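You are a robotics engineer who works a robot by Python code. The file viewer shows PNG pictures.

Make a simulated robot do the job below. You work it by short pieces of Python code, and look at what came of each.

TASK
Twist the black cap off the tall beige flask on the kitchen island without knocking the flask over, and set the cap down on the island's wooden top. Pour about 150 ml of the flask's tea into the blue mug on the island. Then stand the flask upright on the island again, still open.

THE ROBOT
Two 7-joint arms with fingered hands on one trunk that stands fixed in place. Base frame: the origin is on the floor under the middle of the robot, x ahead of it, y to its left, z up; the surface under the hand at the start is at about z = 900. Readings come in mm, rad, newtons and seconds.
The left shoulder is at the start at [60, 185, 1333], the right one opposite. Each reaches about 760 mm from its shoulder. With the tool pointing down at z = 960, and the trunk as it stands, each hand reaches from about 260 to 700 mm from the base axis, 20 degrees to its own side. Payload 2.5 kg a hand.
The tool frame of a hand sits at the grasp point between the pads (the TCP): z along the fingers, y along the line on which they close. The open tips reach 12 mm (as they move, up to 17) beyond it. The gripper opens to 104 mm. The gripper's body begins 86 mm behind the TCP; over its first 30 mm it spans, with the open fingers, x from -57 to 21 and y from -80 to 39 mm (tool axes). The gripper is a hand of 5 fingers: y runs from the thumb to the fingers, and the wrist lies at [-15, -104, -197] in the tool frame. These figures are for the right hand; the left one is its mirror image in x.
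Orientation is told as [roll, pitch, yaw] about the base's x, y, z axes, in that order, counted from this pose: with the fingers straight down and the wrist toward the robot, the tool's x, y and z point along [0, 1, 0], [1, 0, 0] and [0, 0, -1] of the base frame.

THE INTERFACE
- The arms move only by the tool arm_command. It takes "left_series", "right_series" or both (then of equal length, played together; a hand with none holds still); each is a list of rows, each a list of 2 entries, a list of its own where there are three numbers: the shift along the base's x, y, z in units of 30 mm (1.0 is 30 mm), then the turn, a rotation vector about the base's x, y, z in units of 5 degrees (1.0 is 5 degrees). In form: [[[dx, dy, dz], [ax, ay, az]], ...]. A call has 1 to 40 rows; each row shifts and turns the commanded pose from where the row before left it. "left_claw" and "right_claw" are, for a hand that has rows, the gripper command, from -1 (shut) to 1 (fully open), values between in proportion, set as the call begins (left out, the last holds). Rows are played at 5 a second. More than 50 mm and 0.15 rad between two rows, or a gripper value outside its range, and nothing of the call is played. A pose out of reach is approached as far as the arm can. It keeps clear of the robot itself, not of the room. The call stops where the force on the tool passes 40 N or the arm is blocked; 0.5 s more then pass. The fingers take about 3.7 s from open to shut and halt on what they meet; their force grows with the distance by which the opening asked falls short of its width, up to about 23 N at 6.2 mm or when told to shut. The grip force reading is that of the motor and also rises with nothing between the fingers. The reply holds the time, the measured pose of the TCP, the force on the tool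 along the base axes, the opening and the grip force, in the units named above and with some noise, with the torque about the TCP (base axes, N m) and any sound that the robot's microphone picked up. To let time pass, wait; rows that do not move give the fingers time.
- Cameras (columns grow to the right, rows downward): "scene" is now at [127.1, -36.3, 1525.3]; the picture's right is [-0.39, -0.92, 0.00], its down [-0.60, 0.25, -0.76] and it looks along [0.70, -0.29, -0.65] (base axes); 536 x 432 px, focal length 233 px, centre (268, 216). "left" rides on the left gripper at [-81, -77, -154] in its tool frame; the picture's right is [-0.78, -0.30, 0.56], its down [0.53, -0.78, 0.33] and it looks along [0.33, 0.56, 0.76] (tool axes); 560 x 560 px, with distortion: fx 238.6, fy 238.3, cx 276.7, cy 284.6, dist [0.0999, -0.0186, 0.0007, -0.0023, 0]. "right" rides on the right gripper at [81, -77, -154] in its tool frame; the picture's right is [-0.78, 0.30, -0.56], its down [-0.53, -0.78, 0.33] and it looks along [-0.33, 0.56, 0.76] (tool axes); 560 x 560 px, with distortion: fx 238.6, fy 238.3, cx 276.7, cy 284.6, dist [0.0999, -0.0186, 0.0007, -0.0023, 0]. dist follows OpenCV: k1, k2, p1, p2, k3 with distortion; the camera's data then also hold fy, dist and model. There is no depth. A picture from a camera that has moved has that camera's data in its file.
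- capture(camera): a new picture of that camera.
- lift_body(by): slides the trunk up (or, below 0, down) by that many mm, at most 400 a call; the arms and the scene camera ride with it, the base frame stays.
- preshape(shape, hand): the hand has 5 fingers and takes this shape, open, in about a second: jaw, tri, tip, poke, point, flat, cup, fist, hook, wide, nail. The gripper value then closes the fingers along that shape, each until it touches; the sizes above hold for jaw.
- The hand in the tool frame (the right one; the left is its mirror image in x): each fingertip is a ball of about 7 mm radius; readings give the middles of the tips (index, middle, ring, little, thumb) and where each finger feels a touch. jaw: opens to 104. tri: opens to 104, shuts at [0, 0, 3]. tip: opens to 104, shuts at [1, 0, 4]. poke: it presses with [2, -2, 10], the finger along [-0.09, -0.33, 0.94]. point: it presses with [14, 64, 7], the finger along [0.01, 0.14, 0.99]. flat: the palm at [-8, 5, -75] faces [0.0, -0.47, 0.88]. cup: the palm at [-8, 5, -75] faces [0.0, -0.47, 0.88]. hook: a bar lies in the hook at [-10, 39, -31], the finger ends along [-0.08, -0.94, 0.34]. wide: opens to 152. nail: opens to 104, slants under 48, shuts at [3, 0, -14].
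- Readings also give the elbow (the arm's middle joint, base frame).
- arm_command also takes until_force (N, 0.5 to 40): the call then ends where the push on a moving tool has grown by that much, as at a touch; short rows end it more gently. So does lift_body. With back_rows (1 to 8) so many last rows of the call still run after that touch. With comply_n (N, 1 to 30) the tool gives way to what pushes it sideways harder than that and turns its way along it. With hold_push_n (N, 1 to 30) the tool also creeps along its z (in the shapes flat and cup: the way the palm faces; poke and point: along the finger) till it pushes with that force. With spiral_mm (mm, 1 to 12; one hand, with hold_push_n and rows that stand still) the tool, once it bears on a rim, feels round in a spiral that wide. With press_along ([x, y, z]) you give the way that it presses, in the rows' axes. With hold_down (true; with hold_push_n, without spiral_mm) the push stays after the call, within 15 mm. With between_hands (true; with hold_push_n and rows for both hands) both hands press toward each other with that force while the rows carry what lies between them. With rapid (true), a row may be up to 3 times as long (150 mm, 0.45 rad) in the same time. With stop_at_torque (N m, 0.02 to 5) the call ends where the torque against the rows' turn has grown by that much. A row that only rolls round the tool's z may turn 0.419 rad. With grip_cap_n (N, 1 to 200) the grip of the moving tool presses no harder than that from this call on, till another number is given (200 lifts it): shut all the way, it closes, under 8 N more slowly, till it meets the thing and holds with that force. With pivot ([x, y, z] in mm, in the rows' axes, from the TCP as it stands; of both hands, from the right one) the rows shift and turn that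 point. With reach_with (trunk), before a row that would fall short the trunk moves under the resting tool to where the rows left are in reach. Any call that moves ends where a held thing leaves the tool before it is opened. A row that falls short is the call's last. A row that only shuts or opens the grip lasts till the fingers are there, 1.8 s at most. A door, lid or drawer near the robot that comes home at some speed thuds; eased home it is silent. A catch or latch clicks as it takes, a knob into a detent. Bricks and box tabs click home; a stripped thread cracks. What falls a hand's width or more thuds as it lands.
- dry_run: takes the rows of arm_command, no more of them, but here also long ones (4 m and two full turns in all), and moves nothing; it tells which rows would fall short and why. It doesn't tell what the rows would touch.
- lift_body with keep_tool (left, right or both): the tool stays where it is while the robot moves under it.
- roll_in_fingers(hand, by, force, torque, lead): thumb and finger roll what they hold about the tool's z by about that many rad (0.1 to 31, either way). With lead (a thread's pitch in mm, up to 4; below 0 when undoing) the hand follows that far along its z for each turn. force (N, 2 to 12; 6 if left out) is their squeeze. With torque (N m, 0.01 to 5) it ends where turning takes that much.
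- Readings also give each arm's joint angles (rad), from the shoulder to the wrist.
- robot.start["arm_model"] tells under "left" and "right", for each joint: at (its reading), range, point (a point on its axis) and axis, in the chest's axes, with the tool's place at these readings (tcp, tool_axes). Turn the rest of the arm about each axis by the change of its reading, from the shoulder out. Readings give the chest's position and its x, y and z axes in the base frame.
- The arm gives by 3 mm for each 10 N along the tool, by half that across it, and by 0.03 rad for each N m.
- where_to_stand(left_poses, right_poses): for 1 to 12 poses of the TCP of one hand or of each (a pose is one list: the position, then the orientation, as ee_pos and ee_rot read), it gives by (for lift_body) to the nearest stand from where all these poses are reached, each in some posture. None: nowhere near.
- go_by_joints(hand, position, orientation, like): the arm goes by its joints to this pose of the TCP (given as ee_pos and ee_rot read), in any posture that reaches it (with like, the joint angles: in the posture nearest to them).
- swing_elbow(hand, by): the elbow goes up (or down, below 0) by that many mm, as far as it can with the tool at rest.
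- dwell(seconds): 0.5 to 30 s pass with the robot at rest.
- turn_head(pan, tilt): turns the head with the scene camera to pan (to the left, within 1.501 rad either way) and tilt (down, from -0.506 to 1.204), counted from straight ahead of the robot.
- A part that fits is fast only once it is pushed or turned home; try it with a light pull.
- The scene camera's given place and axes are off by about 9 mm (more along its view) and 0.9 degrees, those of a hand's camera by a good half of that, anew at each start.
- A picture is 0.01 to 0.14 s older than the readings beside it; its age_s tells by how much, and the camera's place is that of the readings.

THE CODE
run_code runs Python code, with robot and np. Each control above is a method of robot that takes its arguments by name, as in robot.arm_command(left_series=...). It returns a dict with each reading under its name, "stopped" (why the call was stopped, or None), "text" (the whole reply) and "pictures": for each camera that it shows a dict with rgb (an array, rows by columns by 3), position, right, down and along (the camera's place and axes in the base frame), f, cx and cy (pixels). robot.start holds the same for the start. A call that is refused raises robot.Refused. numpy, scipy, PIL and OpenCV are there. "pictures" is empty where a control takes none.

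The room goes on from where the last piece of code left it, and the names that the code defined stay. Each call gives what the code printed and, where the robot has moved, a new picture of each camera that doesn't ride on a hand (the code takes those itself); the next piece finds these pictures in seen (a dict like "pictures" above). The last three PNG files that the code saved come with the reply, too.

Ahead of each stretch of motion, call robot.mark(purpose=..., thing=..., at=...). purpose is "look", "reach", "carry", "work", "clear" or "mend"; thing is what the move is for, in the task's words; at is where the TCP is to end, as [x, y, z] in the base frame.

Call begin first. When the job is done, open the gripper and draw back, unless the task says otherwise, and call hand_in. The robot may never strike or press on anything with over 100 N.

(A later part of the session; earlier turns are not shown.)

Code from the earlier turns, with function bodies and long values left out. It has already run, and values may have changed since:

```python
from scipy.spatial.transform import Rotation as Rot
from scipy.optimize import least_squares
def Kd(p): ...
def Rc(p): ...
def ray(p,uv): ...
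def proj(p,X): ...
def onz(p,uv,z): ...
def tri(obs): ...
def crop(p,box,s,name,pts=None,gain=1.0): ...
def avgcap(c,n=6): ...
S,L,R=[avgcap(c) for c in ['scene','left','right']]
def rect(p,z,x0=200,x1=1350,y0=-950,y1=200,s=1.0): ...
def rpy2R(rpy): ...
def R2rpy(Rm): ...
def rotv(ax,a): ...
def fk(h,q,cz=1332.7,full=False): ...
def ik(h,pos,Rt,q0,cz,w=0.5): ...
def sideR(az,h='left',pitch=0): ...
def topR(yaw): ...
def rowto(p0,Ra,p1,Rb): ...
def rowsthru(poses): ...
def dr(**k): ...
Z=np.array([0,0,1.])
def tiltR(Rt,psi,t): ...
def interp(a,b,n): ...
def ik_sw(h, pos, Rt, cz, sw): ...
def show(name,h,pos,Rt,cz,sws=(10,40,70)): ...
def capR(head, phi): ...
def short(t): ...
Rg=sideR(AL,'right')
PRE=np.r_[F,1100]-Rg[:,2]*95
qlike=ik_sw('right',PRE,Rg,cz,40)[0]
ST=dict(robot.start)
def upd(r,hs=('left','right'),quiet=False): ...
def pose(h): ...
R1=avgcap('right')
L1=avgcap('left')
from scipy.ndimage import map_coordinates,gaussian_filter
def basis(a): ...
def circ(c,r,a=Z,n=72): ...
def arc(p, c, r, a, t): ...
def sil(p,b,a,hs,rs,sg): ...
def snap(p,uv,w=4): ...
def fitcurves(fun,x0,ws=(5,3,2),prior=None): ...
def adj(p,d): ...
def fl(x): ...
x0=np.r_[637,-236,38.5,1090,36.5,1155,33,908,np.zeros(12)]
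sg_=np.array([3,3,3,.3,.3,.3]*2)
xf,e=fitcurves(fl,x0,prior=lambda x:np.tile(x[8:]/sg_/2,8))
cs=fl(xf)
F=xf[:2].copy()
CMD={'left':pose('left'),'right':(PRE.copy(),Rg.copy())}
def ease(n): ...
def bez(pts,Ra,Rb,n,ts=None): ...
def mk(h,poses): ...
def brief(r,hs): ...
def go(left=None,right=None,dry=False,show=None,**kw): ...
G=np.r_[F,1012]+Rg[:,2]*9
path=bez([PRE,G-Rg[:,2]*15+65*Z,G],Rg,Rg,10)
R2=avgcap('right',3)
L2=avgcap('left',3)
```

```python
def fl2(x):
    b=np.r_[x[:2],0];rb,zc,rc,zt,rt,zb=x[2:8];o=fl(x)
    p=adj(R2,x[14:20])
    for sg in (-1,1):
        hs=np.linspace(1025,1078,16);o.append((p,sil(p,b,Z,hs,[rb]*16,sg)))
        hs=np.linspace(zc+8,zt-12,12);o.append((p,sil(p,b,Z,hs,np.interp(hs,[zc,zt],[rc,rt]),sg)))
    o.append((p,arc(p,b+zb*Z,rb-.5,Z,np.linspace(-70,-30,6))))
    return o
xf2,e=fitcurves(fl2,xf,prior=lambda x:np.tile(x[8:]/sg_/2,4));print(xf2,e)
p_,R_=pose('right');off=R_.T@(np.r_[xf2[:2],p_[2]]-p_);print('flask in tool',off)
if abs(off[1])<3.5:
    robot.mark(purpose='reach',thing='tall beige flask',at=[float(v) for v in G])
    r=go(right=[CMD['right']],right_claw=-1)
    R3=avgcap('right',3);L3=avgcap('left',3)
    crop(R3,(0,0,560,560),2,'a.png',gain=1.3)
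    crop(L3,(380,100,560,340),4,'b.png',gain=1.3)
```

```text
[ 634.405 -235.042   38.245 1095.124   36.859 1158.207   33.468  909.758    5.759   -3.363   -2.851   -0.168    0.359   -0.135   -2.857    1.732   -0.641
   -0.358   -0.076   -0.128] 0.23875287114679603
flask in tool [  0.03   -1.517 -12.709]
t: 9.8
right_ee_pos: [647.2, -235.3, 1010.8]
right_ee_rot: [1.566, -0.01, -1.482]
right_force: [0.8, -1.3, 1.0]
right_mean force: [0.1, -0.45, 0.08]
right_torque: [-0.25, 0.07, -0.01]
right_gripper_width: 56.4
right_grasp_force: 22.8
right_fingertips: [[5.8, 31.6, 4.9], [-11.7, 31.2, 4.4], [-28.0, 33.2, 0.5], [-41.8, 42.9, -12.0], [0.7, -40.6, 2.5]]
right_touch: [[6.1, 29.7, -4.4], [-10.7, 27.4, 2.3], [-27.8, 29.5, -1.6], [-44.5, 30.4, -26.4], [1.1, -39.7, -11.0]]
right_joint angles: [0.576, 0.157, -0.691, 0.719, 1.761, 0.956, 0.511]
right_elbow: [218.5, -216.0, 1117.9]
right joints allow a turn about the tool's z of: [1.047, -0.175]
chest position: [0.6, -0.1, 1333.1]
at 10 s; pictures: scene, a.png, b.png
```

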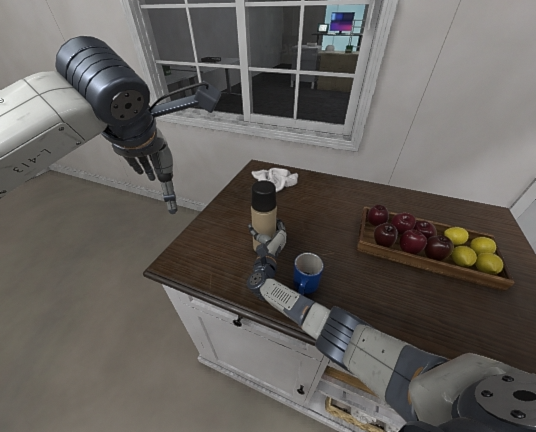

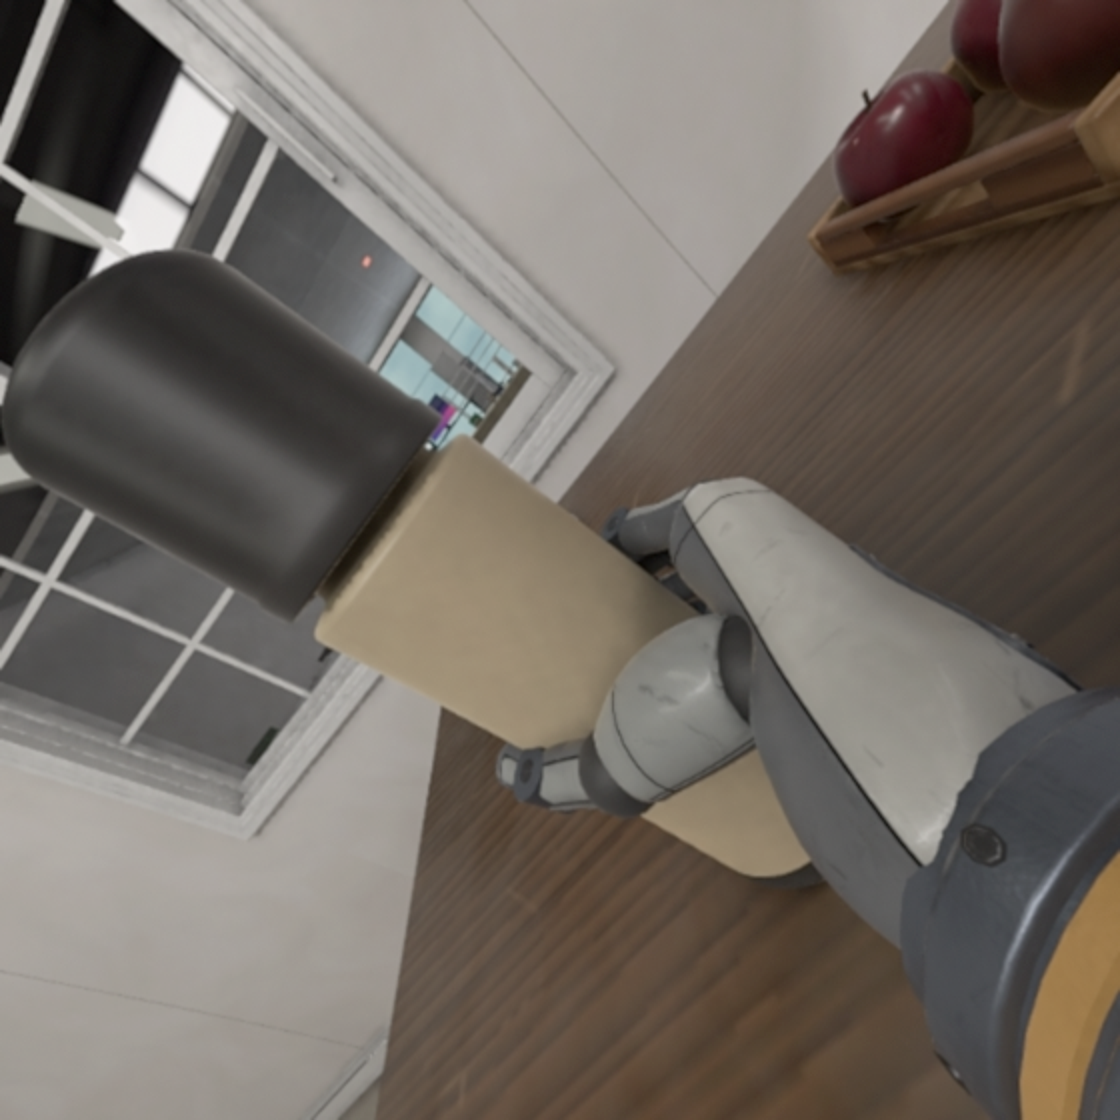

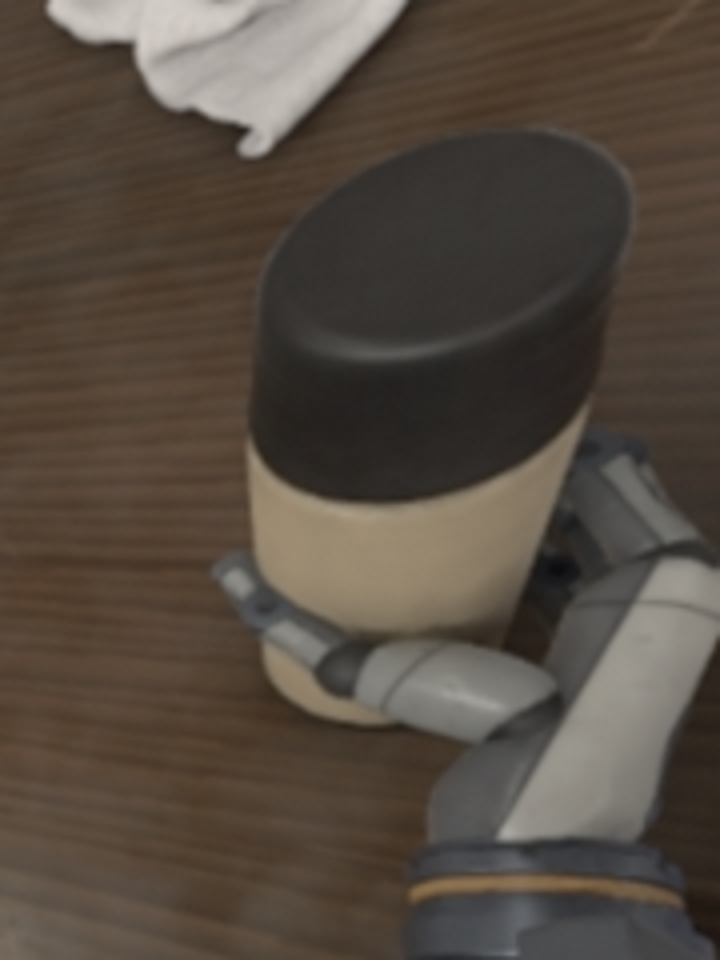

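```python
H=np.array([525,-135.]);PHI=60
OFF=np.array([0,-3,-15.])
Rh=sideR(15,'right');HOLD=np.r_[H,1030]-Rh@OFF
Rc0=capR(-80,PHI);CG=np.r_[H,1152];LPRE=CG-80*Rc0[:,2]
rp=bez([G,G+35*Z,HOLD+10*Z,HOLD],Rg,Rh,18)
lp=bez([CMD['left'][0],LPRE+50*Z,LPRE],CMD['left'][1],Rc0,18)
print(go(left=lp,right=rp,dry=True))
robot.mark(purpose='reach',thing='black cap',at=[float(v) for v in CG])
r=upd(robot.preshape(shape='tri',hand='left'),quiet=True);print(r['left_fingertips'])
robot.mark(purpose='carry',thing='tall beige flask',at=[float(v) for v in HOLD])
r=go(left=lp,right=rp)
R4=avgcap('right',3);L4=avgcap('left',3)
crop(R4,(0,0,560,560),2,'a.png',gain=1.3)
crop(L4,(0,0,560,560),2,'b.png',gain=1.3)
```

```text
every row is in reach
[[-7.9, 58.4, 3.7], [9.6, 58.2, 3.6], [25.2, -7.0, -51.8], [35.7, -9.2, -55.1], [-0.4, -59.3, 2.1]]
t: 14.9
left_ee_pos: [547.3, -102.3, 1221.7]
left_ee_rot: [-0.523, 0.0, -0.572]
left_force: [-1.0, 0.2, -0.6]
left_torque: [-0.01, -0.04, 0.01]
left_gripper_width: 102.2
left_grasp_force: 0.1
left_fingertips: [[-7.9, 58.4, 3.7], [9.6, 58.2, 3.6], [24.9, -6.9, -54.8], [36.1, -9.0, -62.1], [-0.1, -60.5, 1.0]]
left_joint angles: [1.438, 0.15, -1.063, 1.021, -1.655, 1.154, -2.779]
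left_elbow: [328.4, 210.3, 1304.8]
right_ee_pos: [540.1, -135.3, 1030.2]
right_ee_rot: [1.574, 0.003, -1.316]
right_force: [0.2, -0.1, -5.7]
right_torque: [0.0, -0.1, 0.01]
right_gripper_width: 54.6
right_grasp_force: 23.2
right_fingertips: [[5.9, 31.3, 4.3], [-10.9, 32.1, 3.5], [-27.9, 32.8, 0.1], [-42.0, 41.8, -12.1], [-0.8, -40.9, 2.1]]
right_touch: [[6.2, 30.4, -4.1], [-10.9, 27.0, 0.9], [-28.1, 29.0, -2.2], [-42.4, 31.9, -26.6], [-0.3, -40.2, -12.2]]
right_joint angles: [0.194, 0.262, -0.775, 1.438, 1.808, 1.098, 0.192]
right_elbow: [126.5, -240.8, 1074.3]
left joints allow a turn about the tool's z of: [0.0, -1.222]
right joints allow a turn about the tool's z of: [1.047, -6.283]
chest position: [1.0, -0.1, 1332.6]
at 15 s; pictures: scene, a.png, b.png
```

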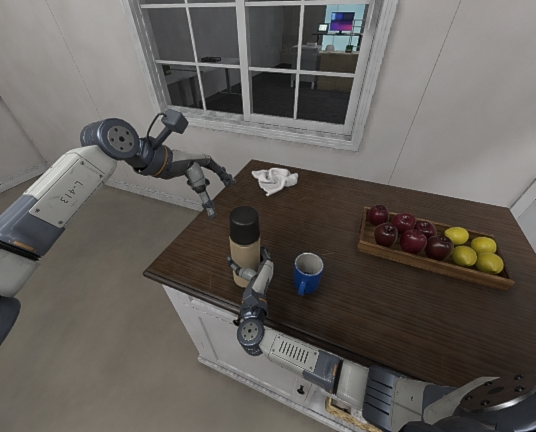

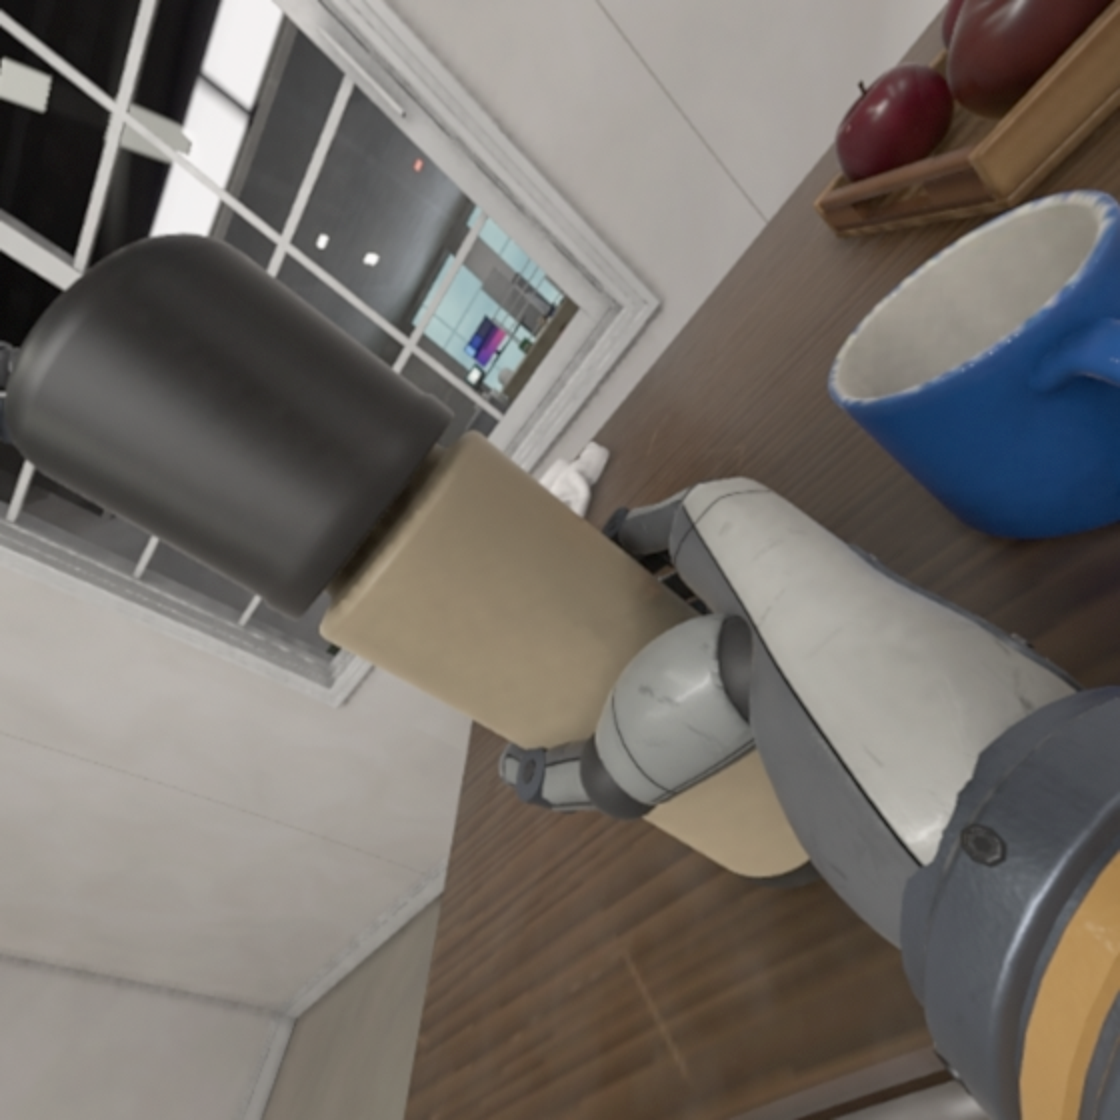

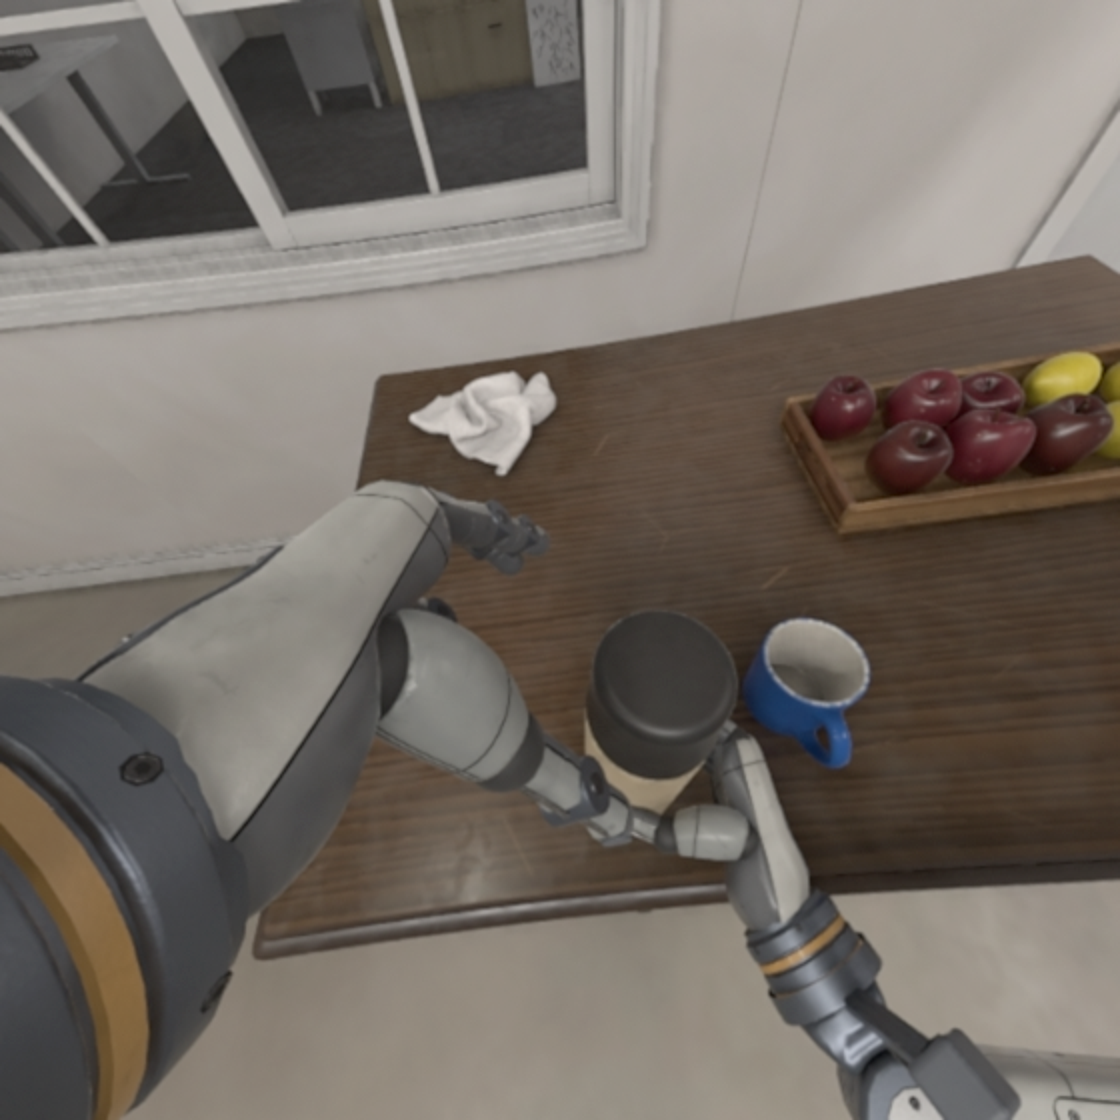

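```python
S4=avgcap('scene',4)
# hand-picked common points (2x pictures)
h2=lambda u,v:np.array([u/2-.5,v/2-.5])
crop(R4,(400,80,560,280),5,'a.png',gain=1.3)
crop(L4,(360,295,450,395),10,'b.png',gain=1.3)
crop(R,(95,245,185,315),11,'c.png',gain=1.5)
```

```text
at 15 s; pictures: a.png, b.png, c.png
```

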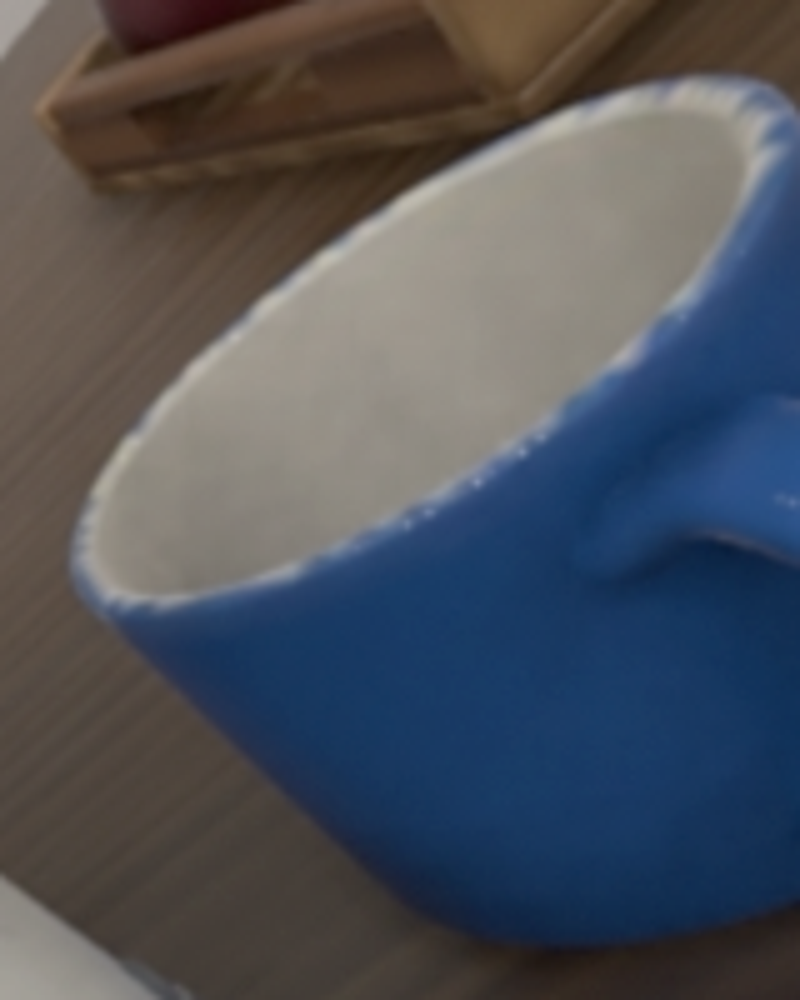

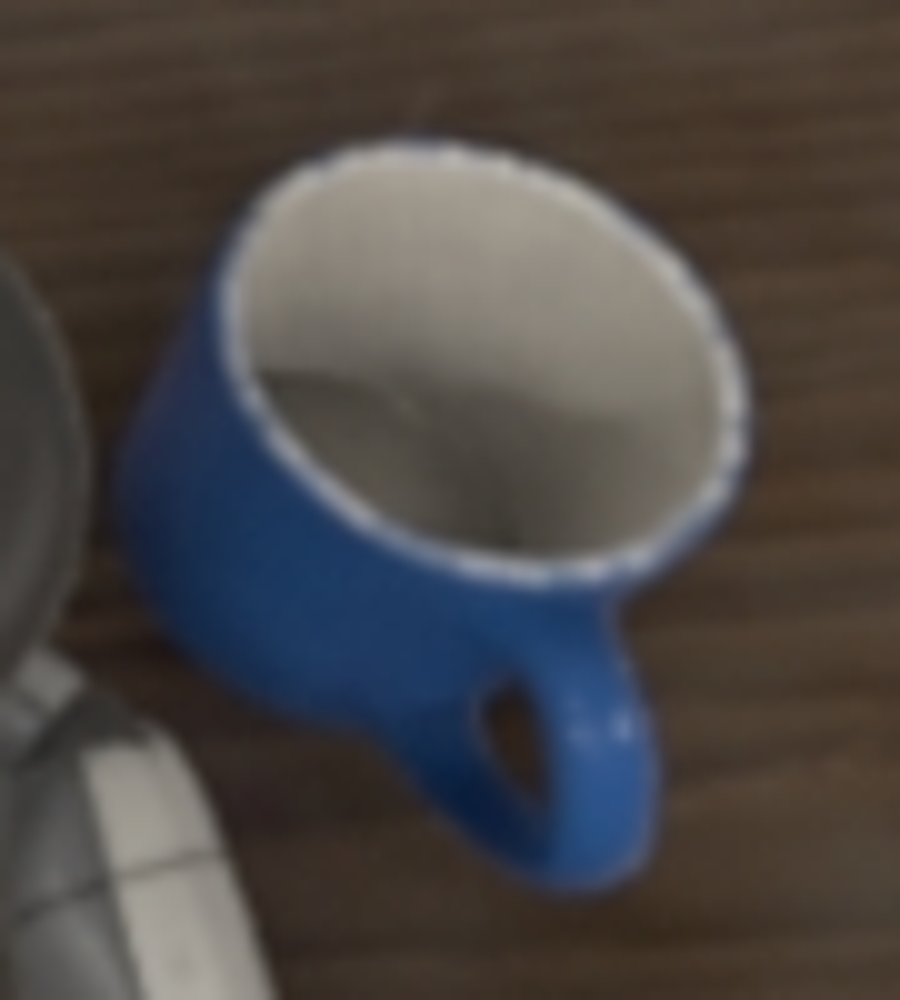

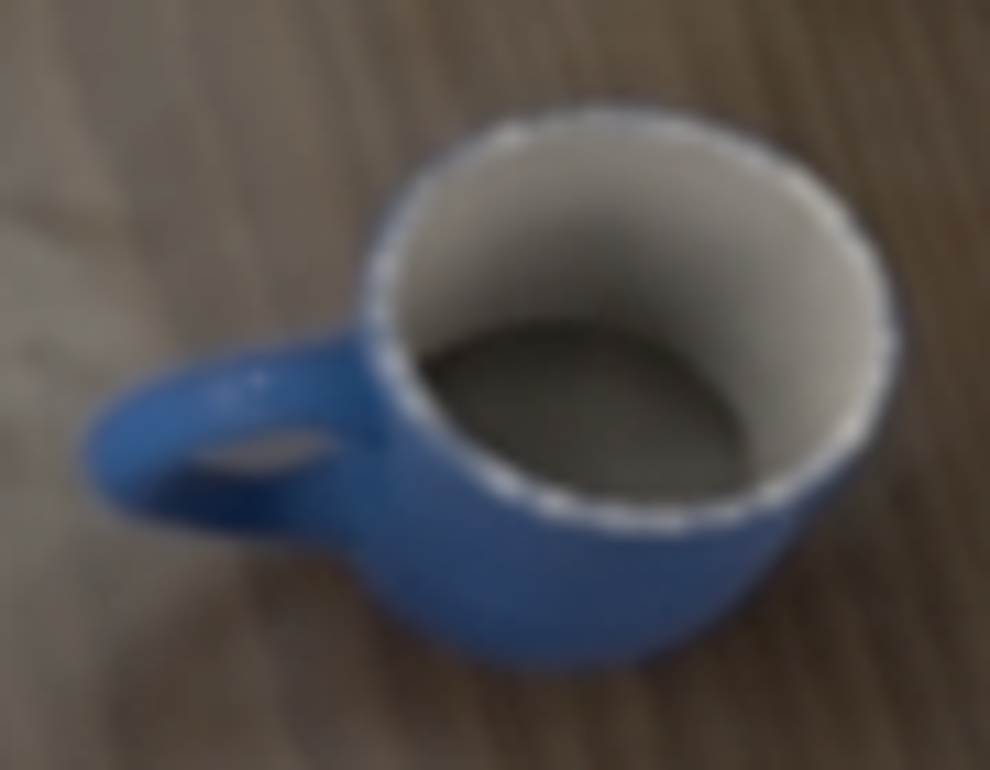

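```python
def cp(box,s,pts): return np.array([[box[0]+x/s-.5,box[1]+y/s-.5] for x,y in pts])
rimobs=[(R4,'R',cp((400,80),5,[(86,545),(110,478),(190,375),(300,280),(420,195),(540,132),(630,100),(700,93),(755,112),(765,160),(735,235),(680,305),(625,357),(530,440),(410,520),(290,573),(170,602),(110,595)])),
 (L4,'L',cp((360,295),10,[(420,150),(510,165),(600,207),(680,275),(725,355),(735,430),(710,500),(640,558),(550,575),(460,562),(360,515),(280,445),(240,370),(232,290),(260,215),(330,165)])),
 (R,'R',cp((95,245),11,[(600,115),(700,128),(790,175),(860,245),(888,330),(865,420),(780,492),(660,522),(560,508),(480,470),(410,400),(380,300),(410,205),(510,133)])),
 (S,'S',cp((230,170),8,[(625,665),(690,685),(730,725),(742,770),(715,818),(650,840),(590,828),(545,795),(524,745),(545,695),(585,670)]))]
ptobs=[ [(L4,'L',h2(646,248)),(R4,'R',h2(661,304)),(R2,'R',h2(615,367)),(R1,'R',h2(613,422)),(S,'S',h2(716,302))],
 [(L1,'L',h2(450,180)),(R2,'R',h2(250,838)),(R1,'R',h2(277,845))],
 [(L4,'L',h2(377,376)),(L1,'L',h2(766,139)),(R,'R',h2(577,305)),(S,'S',h2(504,320))],
 [(L4,'L',h2(840,534)),(R1,'R',h2(941,433))],
 [(L4,'L',h2(786,399)),(R4,'R',h2(814,203)),(R2,'R',h2(807,234)),(R1,'R',h2(758,386)),(R,'R',h2(606,601)),(S,'S',h2(728,413))],
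 [(L4,'L',h2(502,473)),(L1,'L',h2(886,274)),(R,'R',h2(497,384))],
 [(L4,'L',h2(1089,256)),(R,'R',h2(822,889)),(S,'S',h2(1016,416))]]
def cams(x): return {'L':x[8:14],'R':x[14:20],'S':x[20:26]}
def heldc(p,b,a,g,h0=-65,top=True):
    rb,Lc,rc,rt=g;o=[]   # b = centre of the cap's lower edge
    for sg in (-1,1):
        hs=np.linspace(h0,-15,12);o.append((p,sil(p,b,a,hs,[rb]*12,sg)))
        hs=np.linspace(8,Lc-12,10);o.append((p,sil(p,b,a,hs,np.interp(hs,[0,Lc],[rc,rt]),sg)))
    o.append((p,arc(p,b,rc+.5,a,np.linspace(-70,70,15))))
    o.append((p,arc(p,b+(Lc-1.5)*a,rt-1.5,a,np.linspace(120,240,15)) if top else arc(p,b+(Lc-1)*a,rt-2.5,a,np.linspace(-50,50,15))))
    return o
def ax(t): a=np.array([t[0],t[1],1.]);return a/np.linalg.norm(a)
def fl3(x):
    o=fl2(x);C=cams(x);g=(x[2],x[5]-x[3],x[4],x[6])
    o+=heldc(adj(R4,C['R']),x[26:29],ax(x[29:31]),g,top=False)+heldc(adj(L4,C['L']),x[26:29],ax(x[29:31]),g)+heldc(adj(S4,C['S']),x[26:29],ax(x[29:31]),g)
    o+=heldc(adj(S,C['S']),np.r_[x[:2],x[3]],Z,g,-170)
    return o
sg3=np.r_[sg_,5,5,8,.6,.6,.6]
def extra(x,v=False):
    C=cams(x);o=[np.tile(x[8:26]/sg3/2,4)]
    for p,k,uv in rimobs:
        q=adj(p,C[k]);W=np.array([onz(q,u,x[33]) for u in uv]);d=W[:,:2]-x[31:33];n=np.linalg.norm(d,axis=1)
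        Wc=np.c_[x[31:33]+d/n[:,None]*x[34],W[:,2]];T=np.c_[-d[:,1],d[:,0],0*n]/n[:,None]
        a=proj(q,Wc);t=proj(q,Wc+T)-a;t/=np.linalg.norm(t,axis=1)[:,None];e=(uv-a)[:,0]*t[:,1]-(uv-a)[:,1]*t[:,0];o.append(e)
        if v: print(k,e.round(1))
    for ob in ptobs:
        qs=[(adj(p,C[k]),uv) for p,k,uv in ob];X,_=tri(qs);e=np.concatenate([proj(q,X)[0]-uv for q,uv in qs]);o.append(np.tile(e*.6,3))
        if v: print(X.round(),e.round(1))
    return np.concatenate(o)
x0=np.r_[xf2,np.zeros(6),525,-138,1114,0,-.03,457,-302,990,39]
s=least_squares(lambda y:extra(np.r_[x0[:20],y[:6],x0[26:31],y[6:]]),np.r_[x0[20:26],x0[31:]]);x0[20:26]=s.x[:6];x0[31:]=s.x[6:]
x3,e=fitcurves(fl3,x0,ws=(6,3,2),prior=extra);print(x3[:8],x3[8:26].reshape(3,6),x3[26:31],x3[31:],e,sep='\n');extra(x3,True)
C=cams(x3);g=(x3[2],x3[5]-x3[3],x3[4],x3[6])
crop(R4,(0,100,400,450),3,'a.png',np.vstack([proj(p,X) for p,X in heldc(adj(R4,C['R']),x3[26:29],ax(x3[29:31]),g,top=False)]),1.3)
crop(L4,(270,290,400,420),7,'b.png',np.vstack([proj(p,X) for p,X in heldc(adj(L4,C['L']),x3[26:29],ax(x3[29:31]),g)]),1.3)
```

```text
[ 625.242 -230.007   37.972 1102.79    36.29  1165.533   33.456  919.447]
[[  0.119   3.166 -10.314  -0.211   0.224  -0.223]
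 [ -5.54   -1.441  -9.869  -0.019   0.063  -0.143]
 [ -1.899   2.159  -6.264   0.689  -0.215  -0.583]]
[ 515.944 -135.074 1120.017   -0.048   -0.03 ]
[ 449.957 -293.225  998.217   37.771]
0.24012320913860397
R [ 0.8  0.4  0.   0.3 -0.2 -0.4 -0.5 -0.2 -0.2  0.3 -0.1 -0.1  0.3 -0.6 -1.  -0.1  0.5  0.4]
L [-0.2 -0.1  0.1  0.1  0.4  0.7  0.8  0.4  0.2  0.  -0.1 -0.4 -0.2 -0.1 -0.3 -0.3]
R [-0.4 -0.3  0.1 -0.1 -0.1  0.   0.4  0.2  0.1  0.  -0.1 -0.1 -0.4 -0.3]
S [ 0.   0.1  0.2 -0.  -0.  -0.  -0.  -0.  -0.   0.2  0.1]
[ 1126. -1051.   890.] [-0.5 -0.7  0.1 -0.5  0.  -0.1 -0.1  0.3  0.   0.6]
[2111.   21.  911.] [-0.1  0.  -0.2 -0.3  0.4  0.2]
[1272. -417.  900.] [ 0.6 -0.1 -0.6  0.3 -0.2  0.5 -0.3 -0.3]
[ 489. -504.  922.] [-0.  0.  0.  0.]
[ 635. -663.  948.] [ 0.8 -0.1 -0.5  0.8 -0.9  0.1 -0.5  1.1 -0.3  0.1  0.6  0. ]
[ 909. -362.  909.] [-0.4 -0.3  0.4  0.1 -0.2  0.1]
[  426. -1250.   907.] [-0.2  0.1  0.2  0.7 -0.5 -0.2]
at 15 s; pictures: a.png, b.png
```

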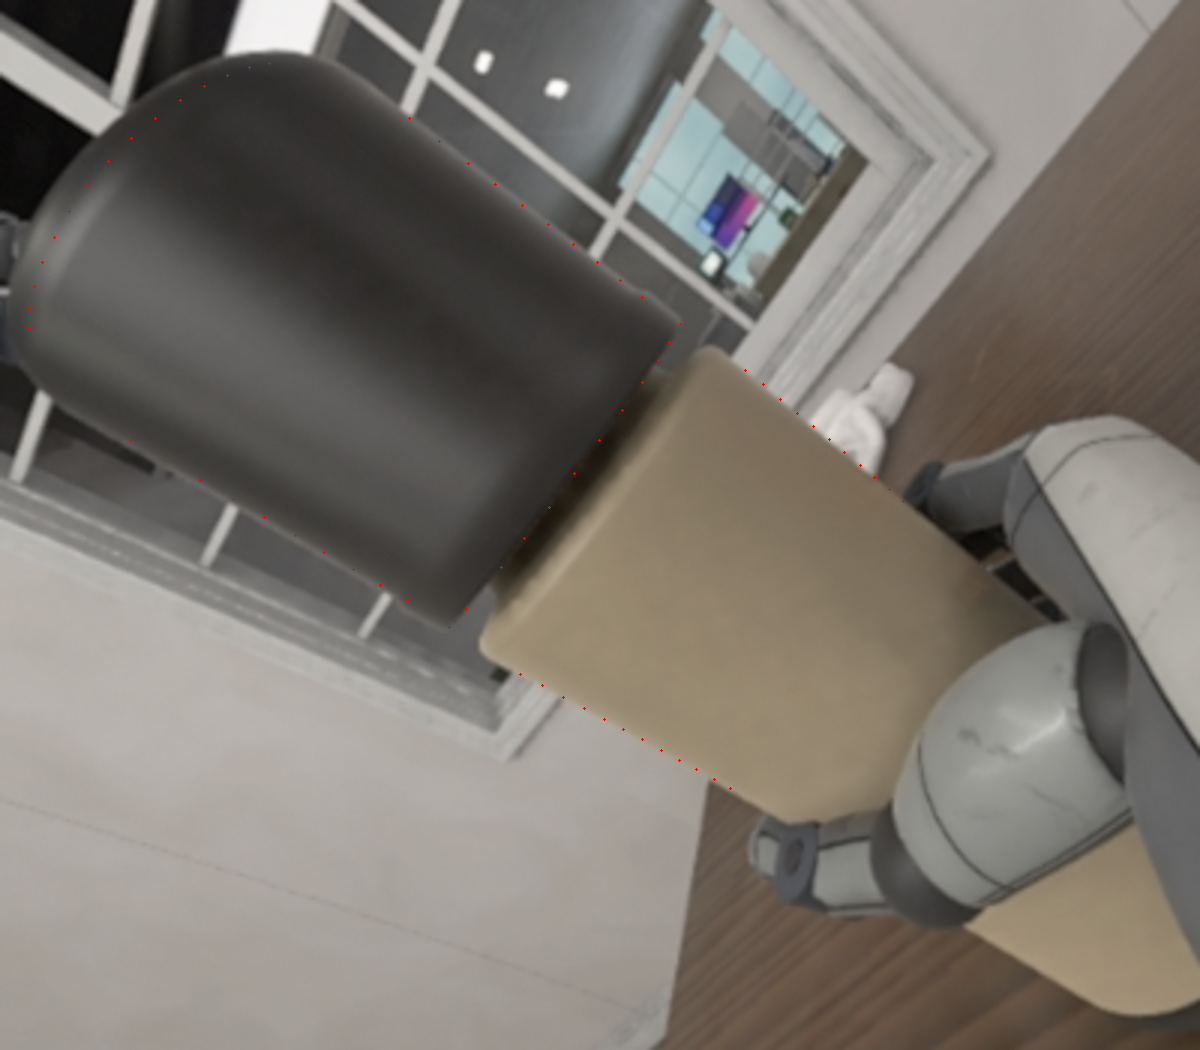

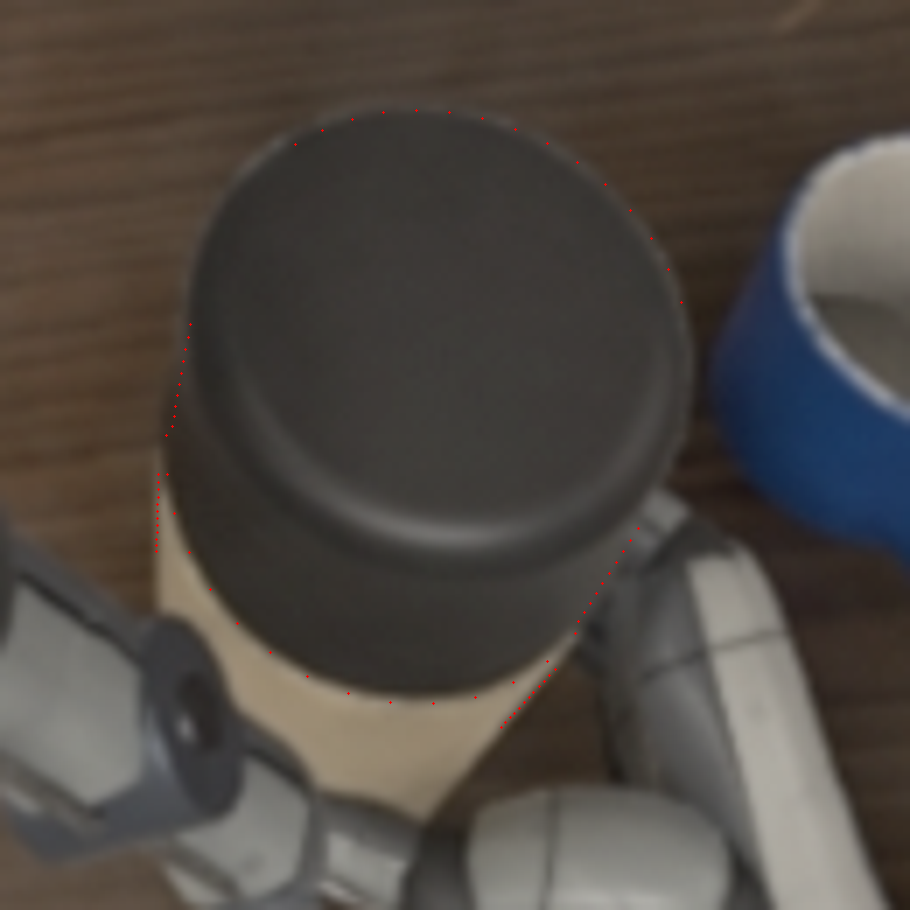

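```python
T=np.array(ST['right_touch']);s=least_squares(lambda c:np.hypot(T[:,1]-c[0],T[:,2]-c[1])-c[2],[0,-15,37]);print('touch circle',s.x,s.fun)
p_,R_=pose('right');TC=p_+R_@np.r_[-8,s.x[:2]];print(TC)
def extra2(x,v=False):
    a=ax(x[29:31]);c=x[26:29]+a*(TC[2]-x[28])/a[2]
    q=np.r_[x[8:26]/sg3*1.5,(c-TC)[:2]*2.]
    return np.r_[extra(x,v),np.tile(q/20,400)]
x4,e=fitcurves(fl3,x3,ws=(3,2),prior=extra2);print(x4[:8],x4[8:26].reshape(3,6),x4[26:31],x4[31:],e,sep='\n');extra(x4,True)
C=cams(x4);g=(x4[2],x4[5]-x4[3],x4[4],x4[6])
def tips(h): p,Rt=pose(h);return p+np.array(ST[h+'_fingertips'])@Rt.T
def balls(p,X,r=7): 
    return np.vstack([proj(p,circ(c,r,c-p['position'],24)) for c in X])
crop(L4,(230,230,380,450),5,'a.png',balls(adj(L4,C['L']),tips('left')[[0,1,4]]),1.3)
Xr=np.array([541.7,-245.0,1100.6])+np.array([[6.1,58.8,2.7],[-10.9,58.9,3.5],[-28.5,59.6,0.6],[0.7,-59.1,1.8]])@rpy2R([1.571,-0.001,-1.48]).T
crop(R1,(220,230,370,450),5,'b.png',balls(adj(R1,C['R']),Xr),1.3)
crop(L1,(460,250,560,320),8,'c.png',balls(adj(L1,C['L']),Xr[3:]),1.3)
```

```text
touch circle [ -3.927 -18.513  36.808] [ 0.423 -0.293 -0.061 -0.079  0.01 ]
[ 521.214 -136.136 1022.153]
[ 628.656 -232.73    38.222 1098.838   36.285 1162.124   33.886  914.208]
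[[-0.34   1.628 -8.835 -0.222  0.07  -0.181]
 [-3.525 -1.463 -6.547  0.014  0.027  0.017]
 [-0.319  2.806 -4.045  0.633 -0.199 -0.376]]
[ 517.291 -137.269 1117.238   -0.045   -0.023]
[ 452.015 -296.255  995.484   37.829]
0.04070465979773591
R [ 0.5  0.4  0.   0.3 -0.2 -0.3 -0.4  0.1  0.4  0.7  0.  -0.1  0.2 -0.8 -1.3 -0.5 -0.  -0.1]
L [-0.2 -0.3 -0.5 -0.8 -0.8 -0.7 -0.5 -0.5 -0.2 -0.   0.2  0.2  0.6  0.9  0.5  0.1]
R [-0.4 -0.4 -0.1 -0.3 -0.4 -0.2  0.3  0.2  0.2  0.2  0.2  0.1 -0.2 -0.2]
S [-0.   0.   0.  -0.1 -0.   0.   0.   0.   0.   0.2  0. ]
[ 1130. -1055.   888.] [-1.1 -0.4  0.2 -0.7 -0.1 -0.3 -0.3  0.1  0.3  1. ]
[2132.   22.  902.] [-0.2  0.4 -0.1 -0.5  0.3  0. ]
[1273. -419.  899.] [ 0.3 -0.  -0.4  0.5 -0.1  0.3 -0.  -0.3]
[ 490. -507.  920.] [-0.4  0.3  0.2 -0.7]
[ 638. -666.  946.] [ 0.   0.2 -0.3  0.3 -1.2 -0.1 -0.8  0.8 -0.4  0.3  0.7  0.2]
[ 911. -365.  908.] [-0.6 -0.3  0.9  0.1 -0.1  0. ]
[  427. -1242.   913.] [-0.2 -0.3 -0.1  0.8 -0.5 -0.1]
at 15 s; pictures: a.png, b.png, c.png
```

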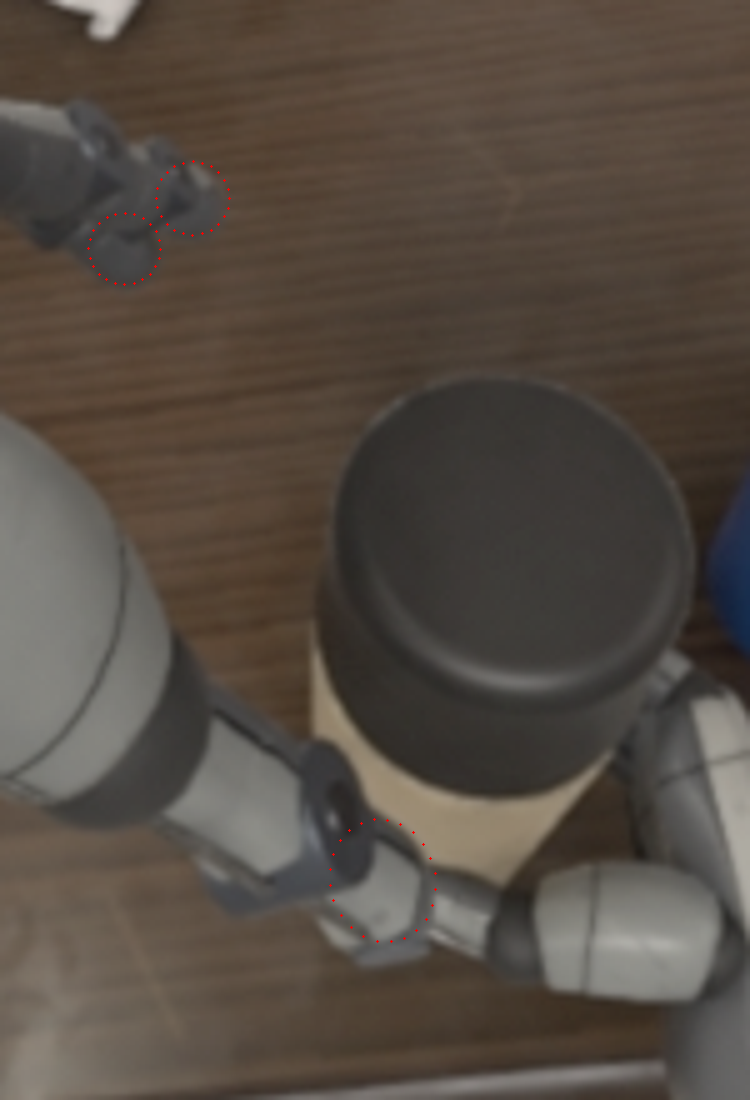

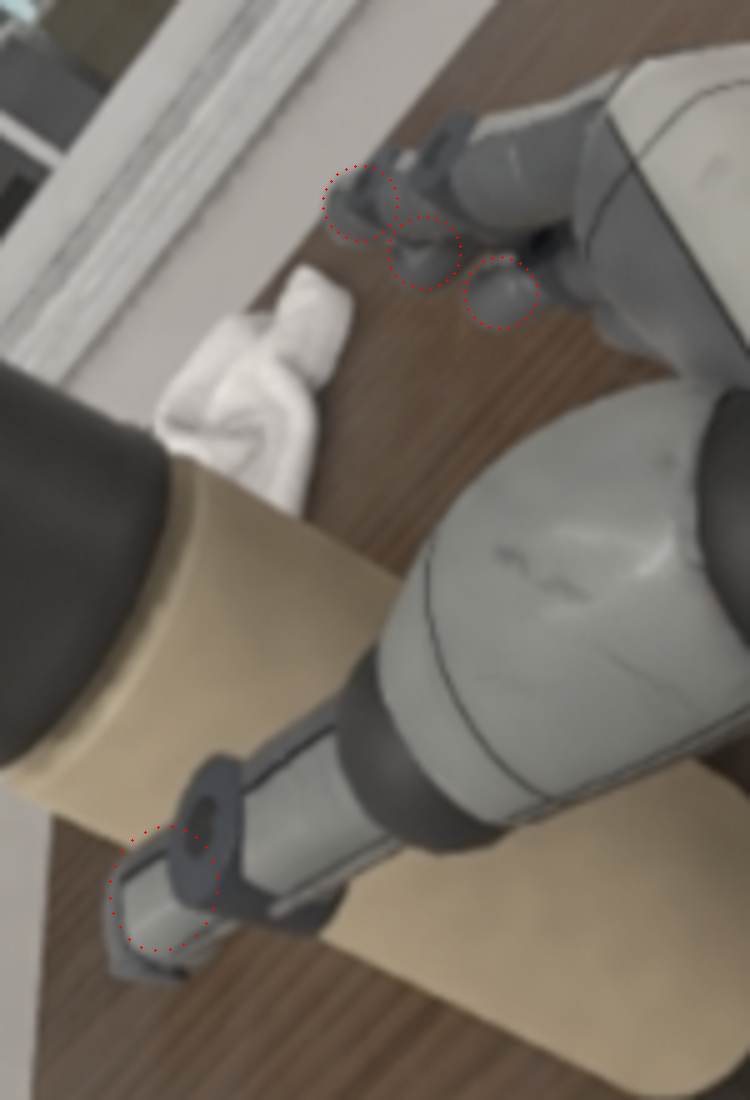

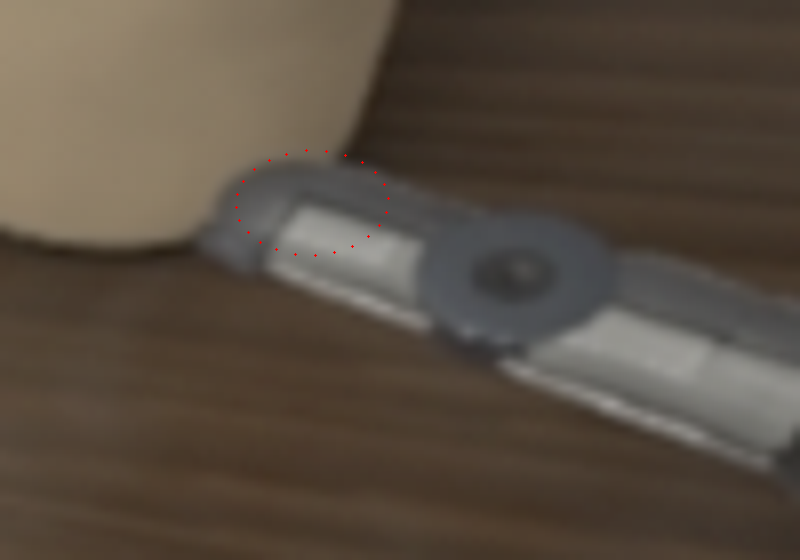

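```python
def align(a,b):
    v=np.cross(a,b);s=np.linalg.norm(v)
    return rotv(v,np.arctan2(s,a@b)) if s>1e-9 else np.eye(3)
a0=ax(x4[29:31]);CC=x4[26:29]+a0*40      # point on the axis, 23 mm below the cap's top
Q=align(a0,Z);p0,R0r=CMD['right']
HOLD2=(CC+Q@(p0-CC),Q@R0r)
def capP(head,dz=0):
    Rt=capR(head,PHI);s=Rt[:,2]*[1,1,0];s/=np.linalg.norm(s)
    return CC-2*s+dz*Z,Rt
H0,H1=-80,12
lp=bez([CMD['left'][0],capP(H0)[0]-30*Rc0[:,2],capP(H0)[0]],CMD['left'][1],capP(H0)[1],9)
rp=bez([p0,HOLD2[0]],R0r,HOLD2[1],9)
print(CC,go(left=lp+[capP(h) for h in np.linspace(H0,H1+8,15)[1:]],right=rp+[rp[-1]]*14,dry=True))
robot.mark(purpose='reach',thing='black cap',at=[float(v) for v in capP(H0)[0]])
r=go(left=lp,right=rp)
R5=avgcap('right',3);L5=avgcap('left',3)
crop(R5,(0,0,560,560),2,'a.png',gain=1.3)
crop(L5,(130,200,410,480),4,'b.png',gain=1.3)
```

```text
[ 515.504 -138.201 1157.187] every row is in reach
t: 16.9
left_ee_pos: [517.4, -137.7, 1156.8]
left_ee_rot: [-0.523, 0.0, -0.572]
left_force: [-0.7, 0.1, -0.2]
left_torque: [-0.05, 0.0, -0.01]
left_gripper_width: 102.2
left_grasp_force: 0.0
left_fingertips: [[-7.9, 58.4, 3.7], [9.6, 58.2, 3.6], [24.9, -6.9, -54.8], [36.1, -9.0, -62.1], [-0.1, -60.5, 1.0]]
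left_joint angles: [1.304, 0.152, -1.155, 1.189, -1.777, 1.016, -2.635]
left_elbow: [319.7, 206.7, 1264.6]
right_ee_pos: [534.6, -137.2, 1028.8]
right_ee_rot: [1.519, -0.009, -1.305]
right_force: [-0.1, 0.3, -6.3]
right_torque: [0.0, -0.12, -0.02]
right_gripper_width: 54.7
right_grasp_force: 22.7
right_fingertips: [[5.9, 31.3, 4.3], [-10.9, 32.1, 3.5], [-27.9, 33.6, -0.3], [-42.0, 41.8, -12.1], [-0.8, -40.9, 2.1]]
right_touch: [[6.0, 30.4, -3.4], [-10.7, 27.2, 2.1], [-28.1, 28.8, -2.0], [-42.8, 30.5, -26.6], [-0.1, -39.9, -11.4]]
right_joint angles: [0.166, 0.286, -0.759, 1.506, 1.866, 1.086, 0.093]
right_elbow: [118.2, -247.5, 1076.6]
left joints allow a turn about the tool's z of: [0.175, -1.396]
right joints allow a turn about the tool's z of: [1.047, -6.283]
chest position: [0.8, -1.6, 1333.2]
at 17 s; pictures: scene, a.png, b.png
```

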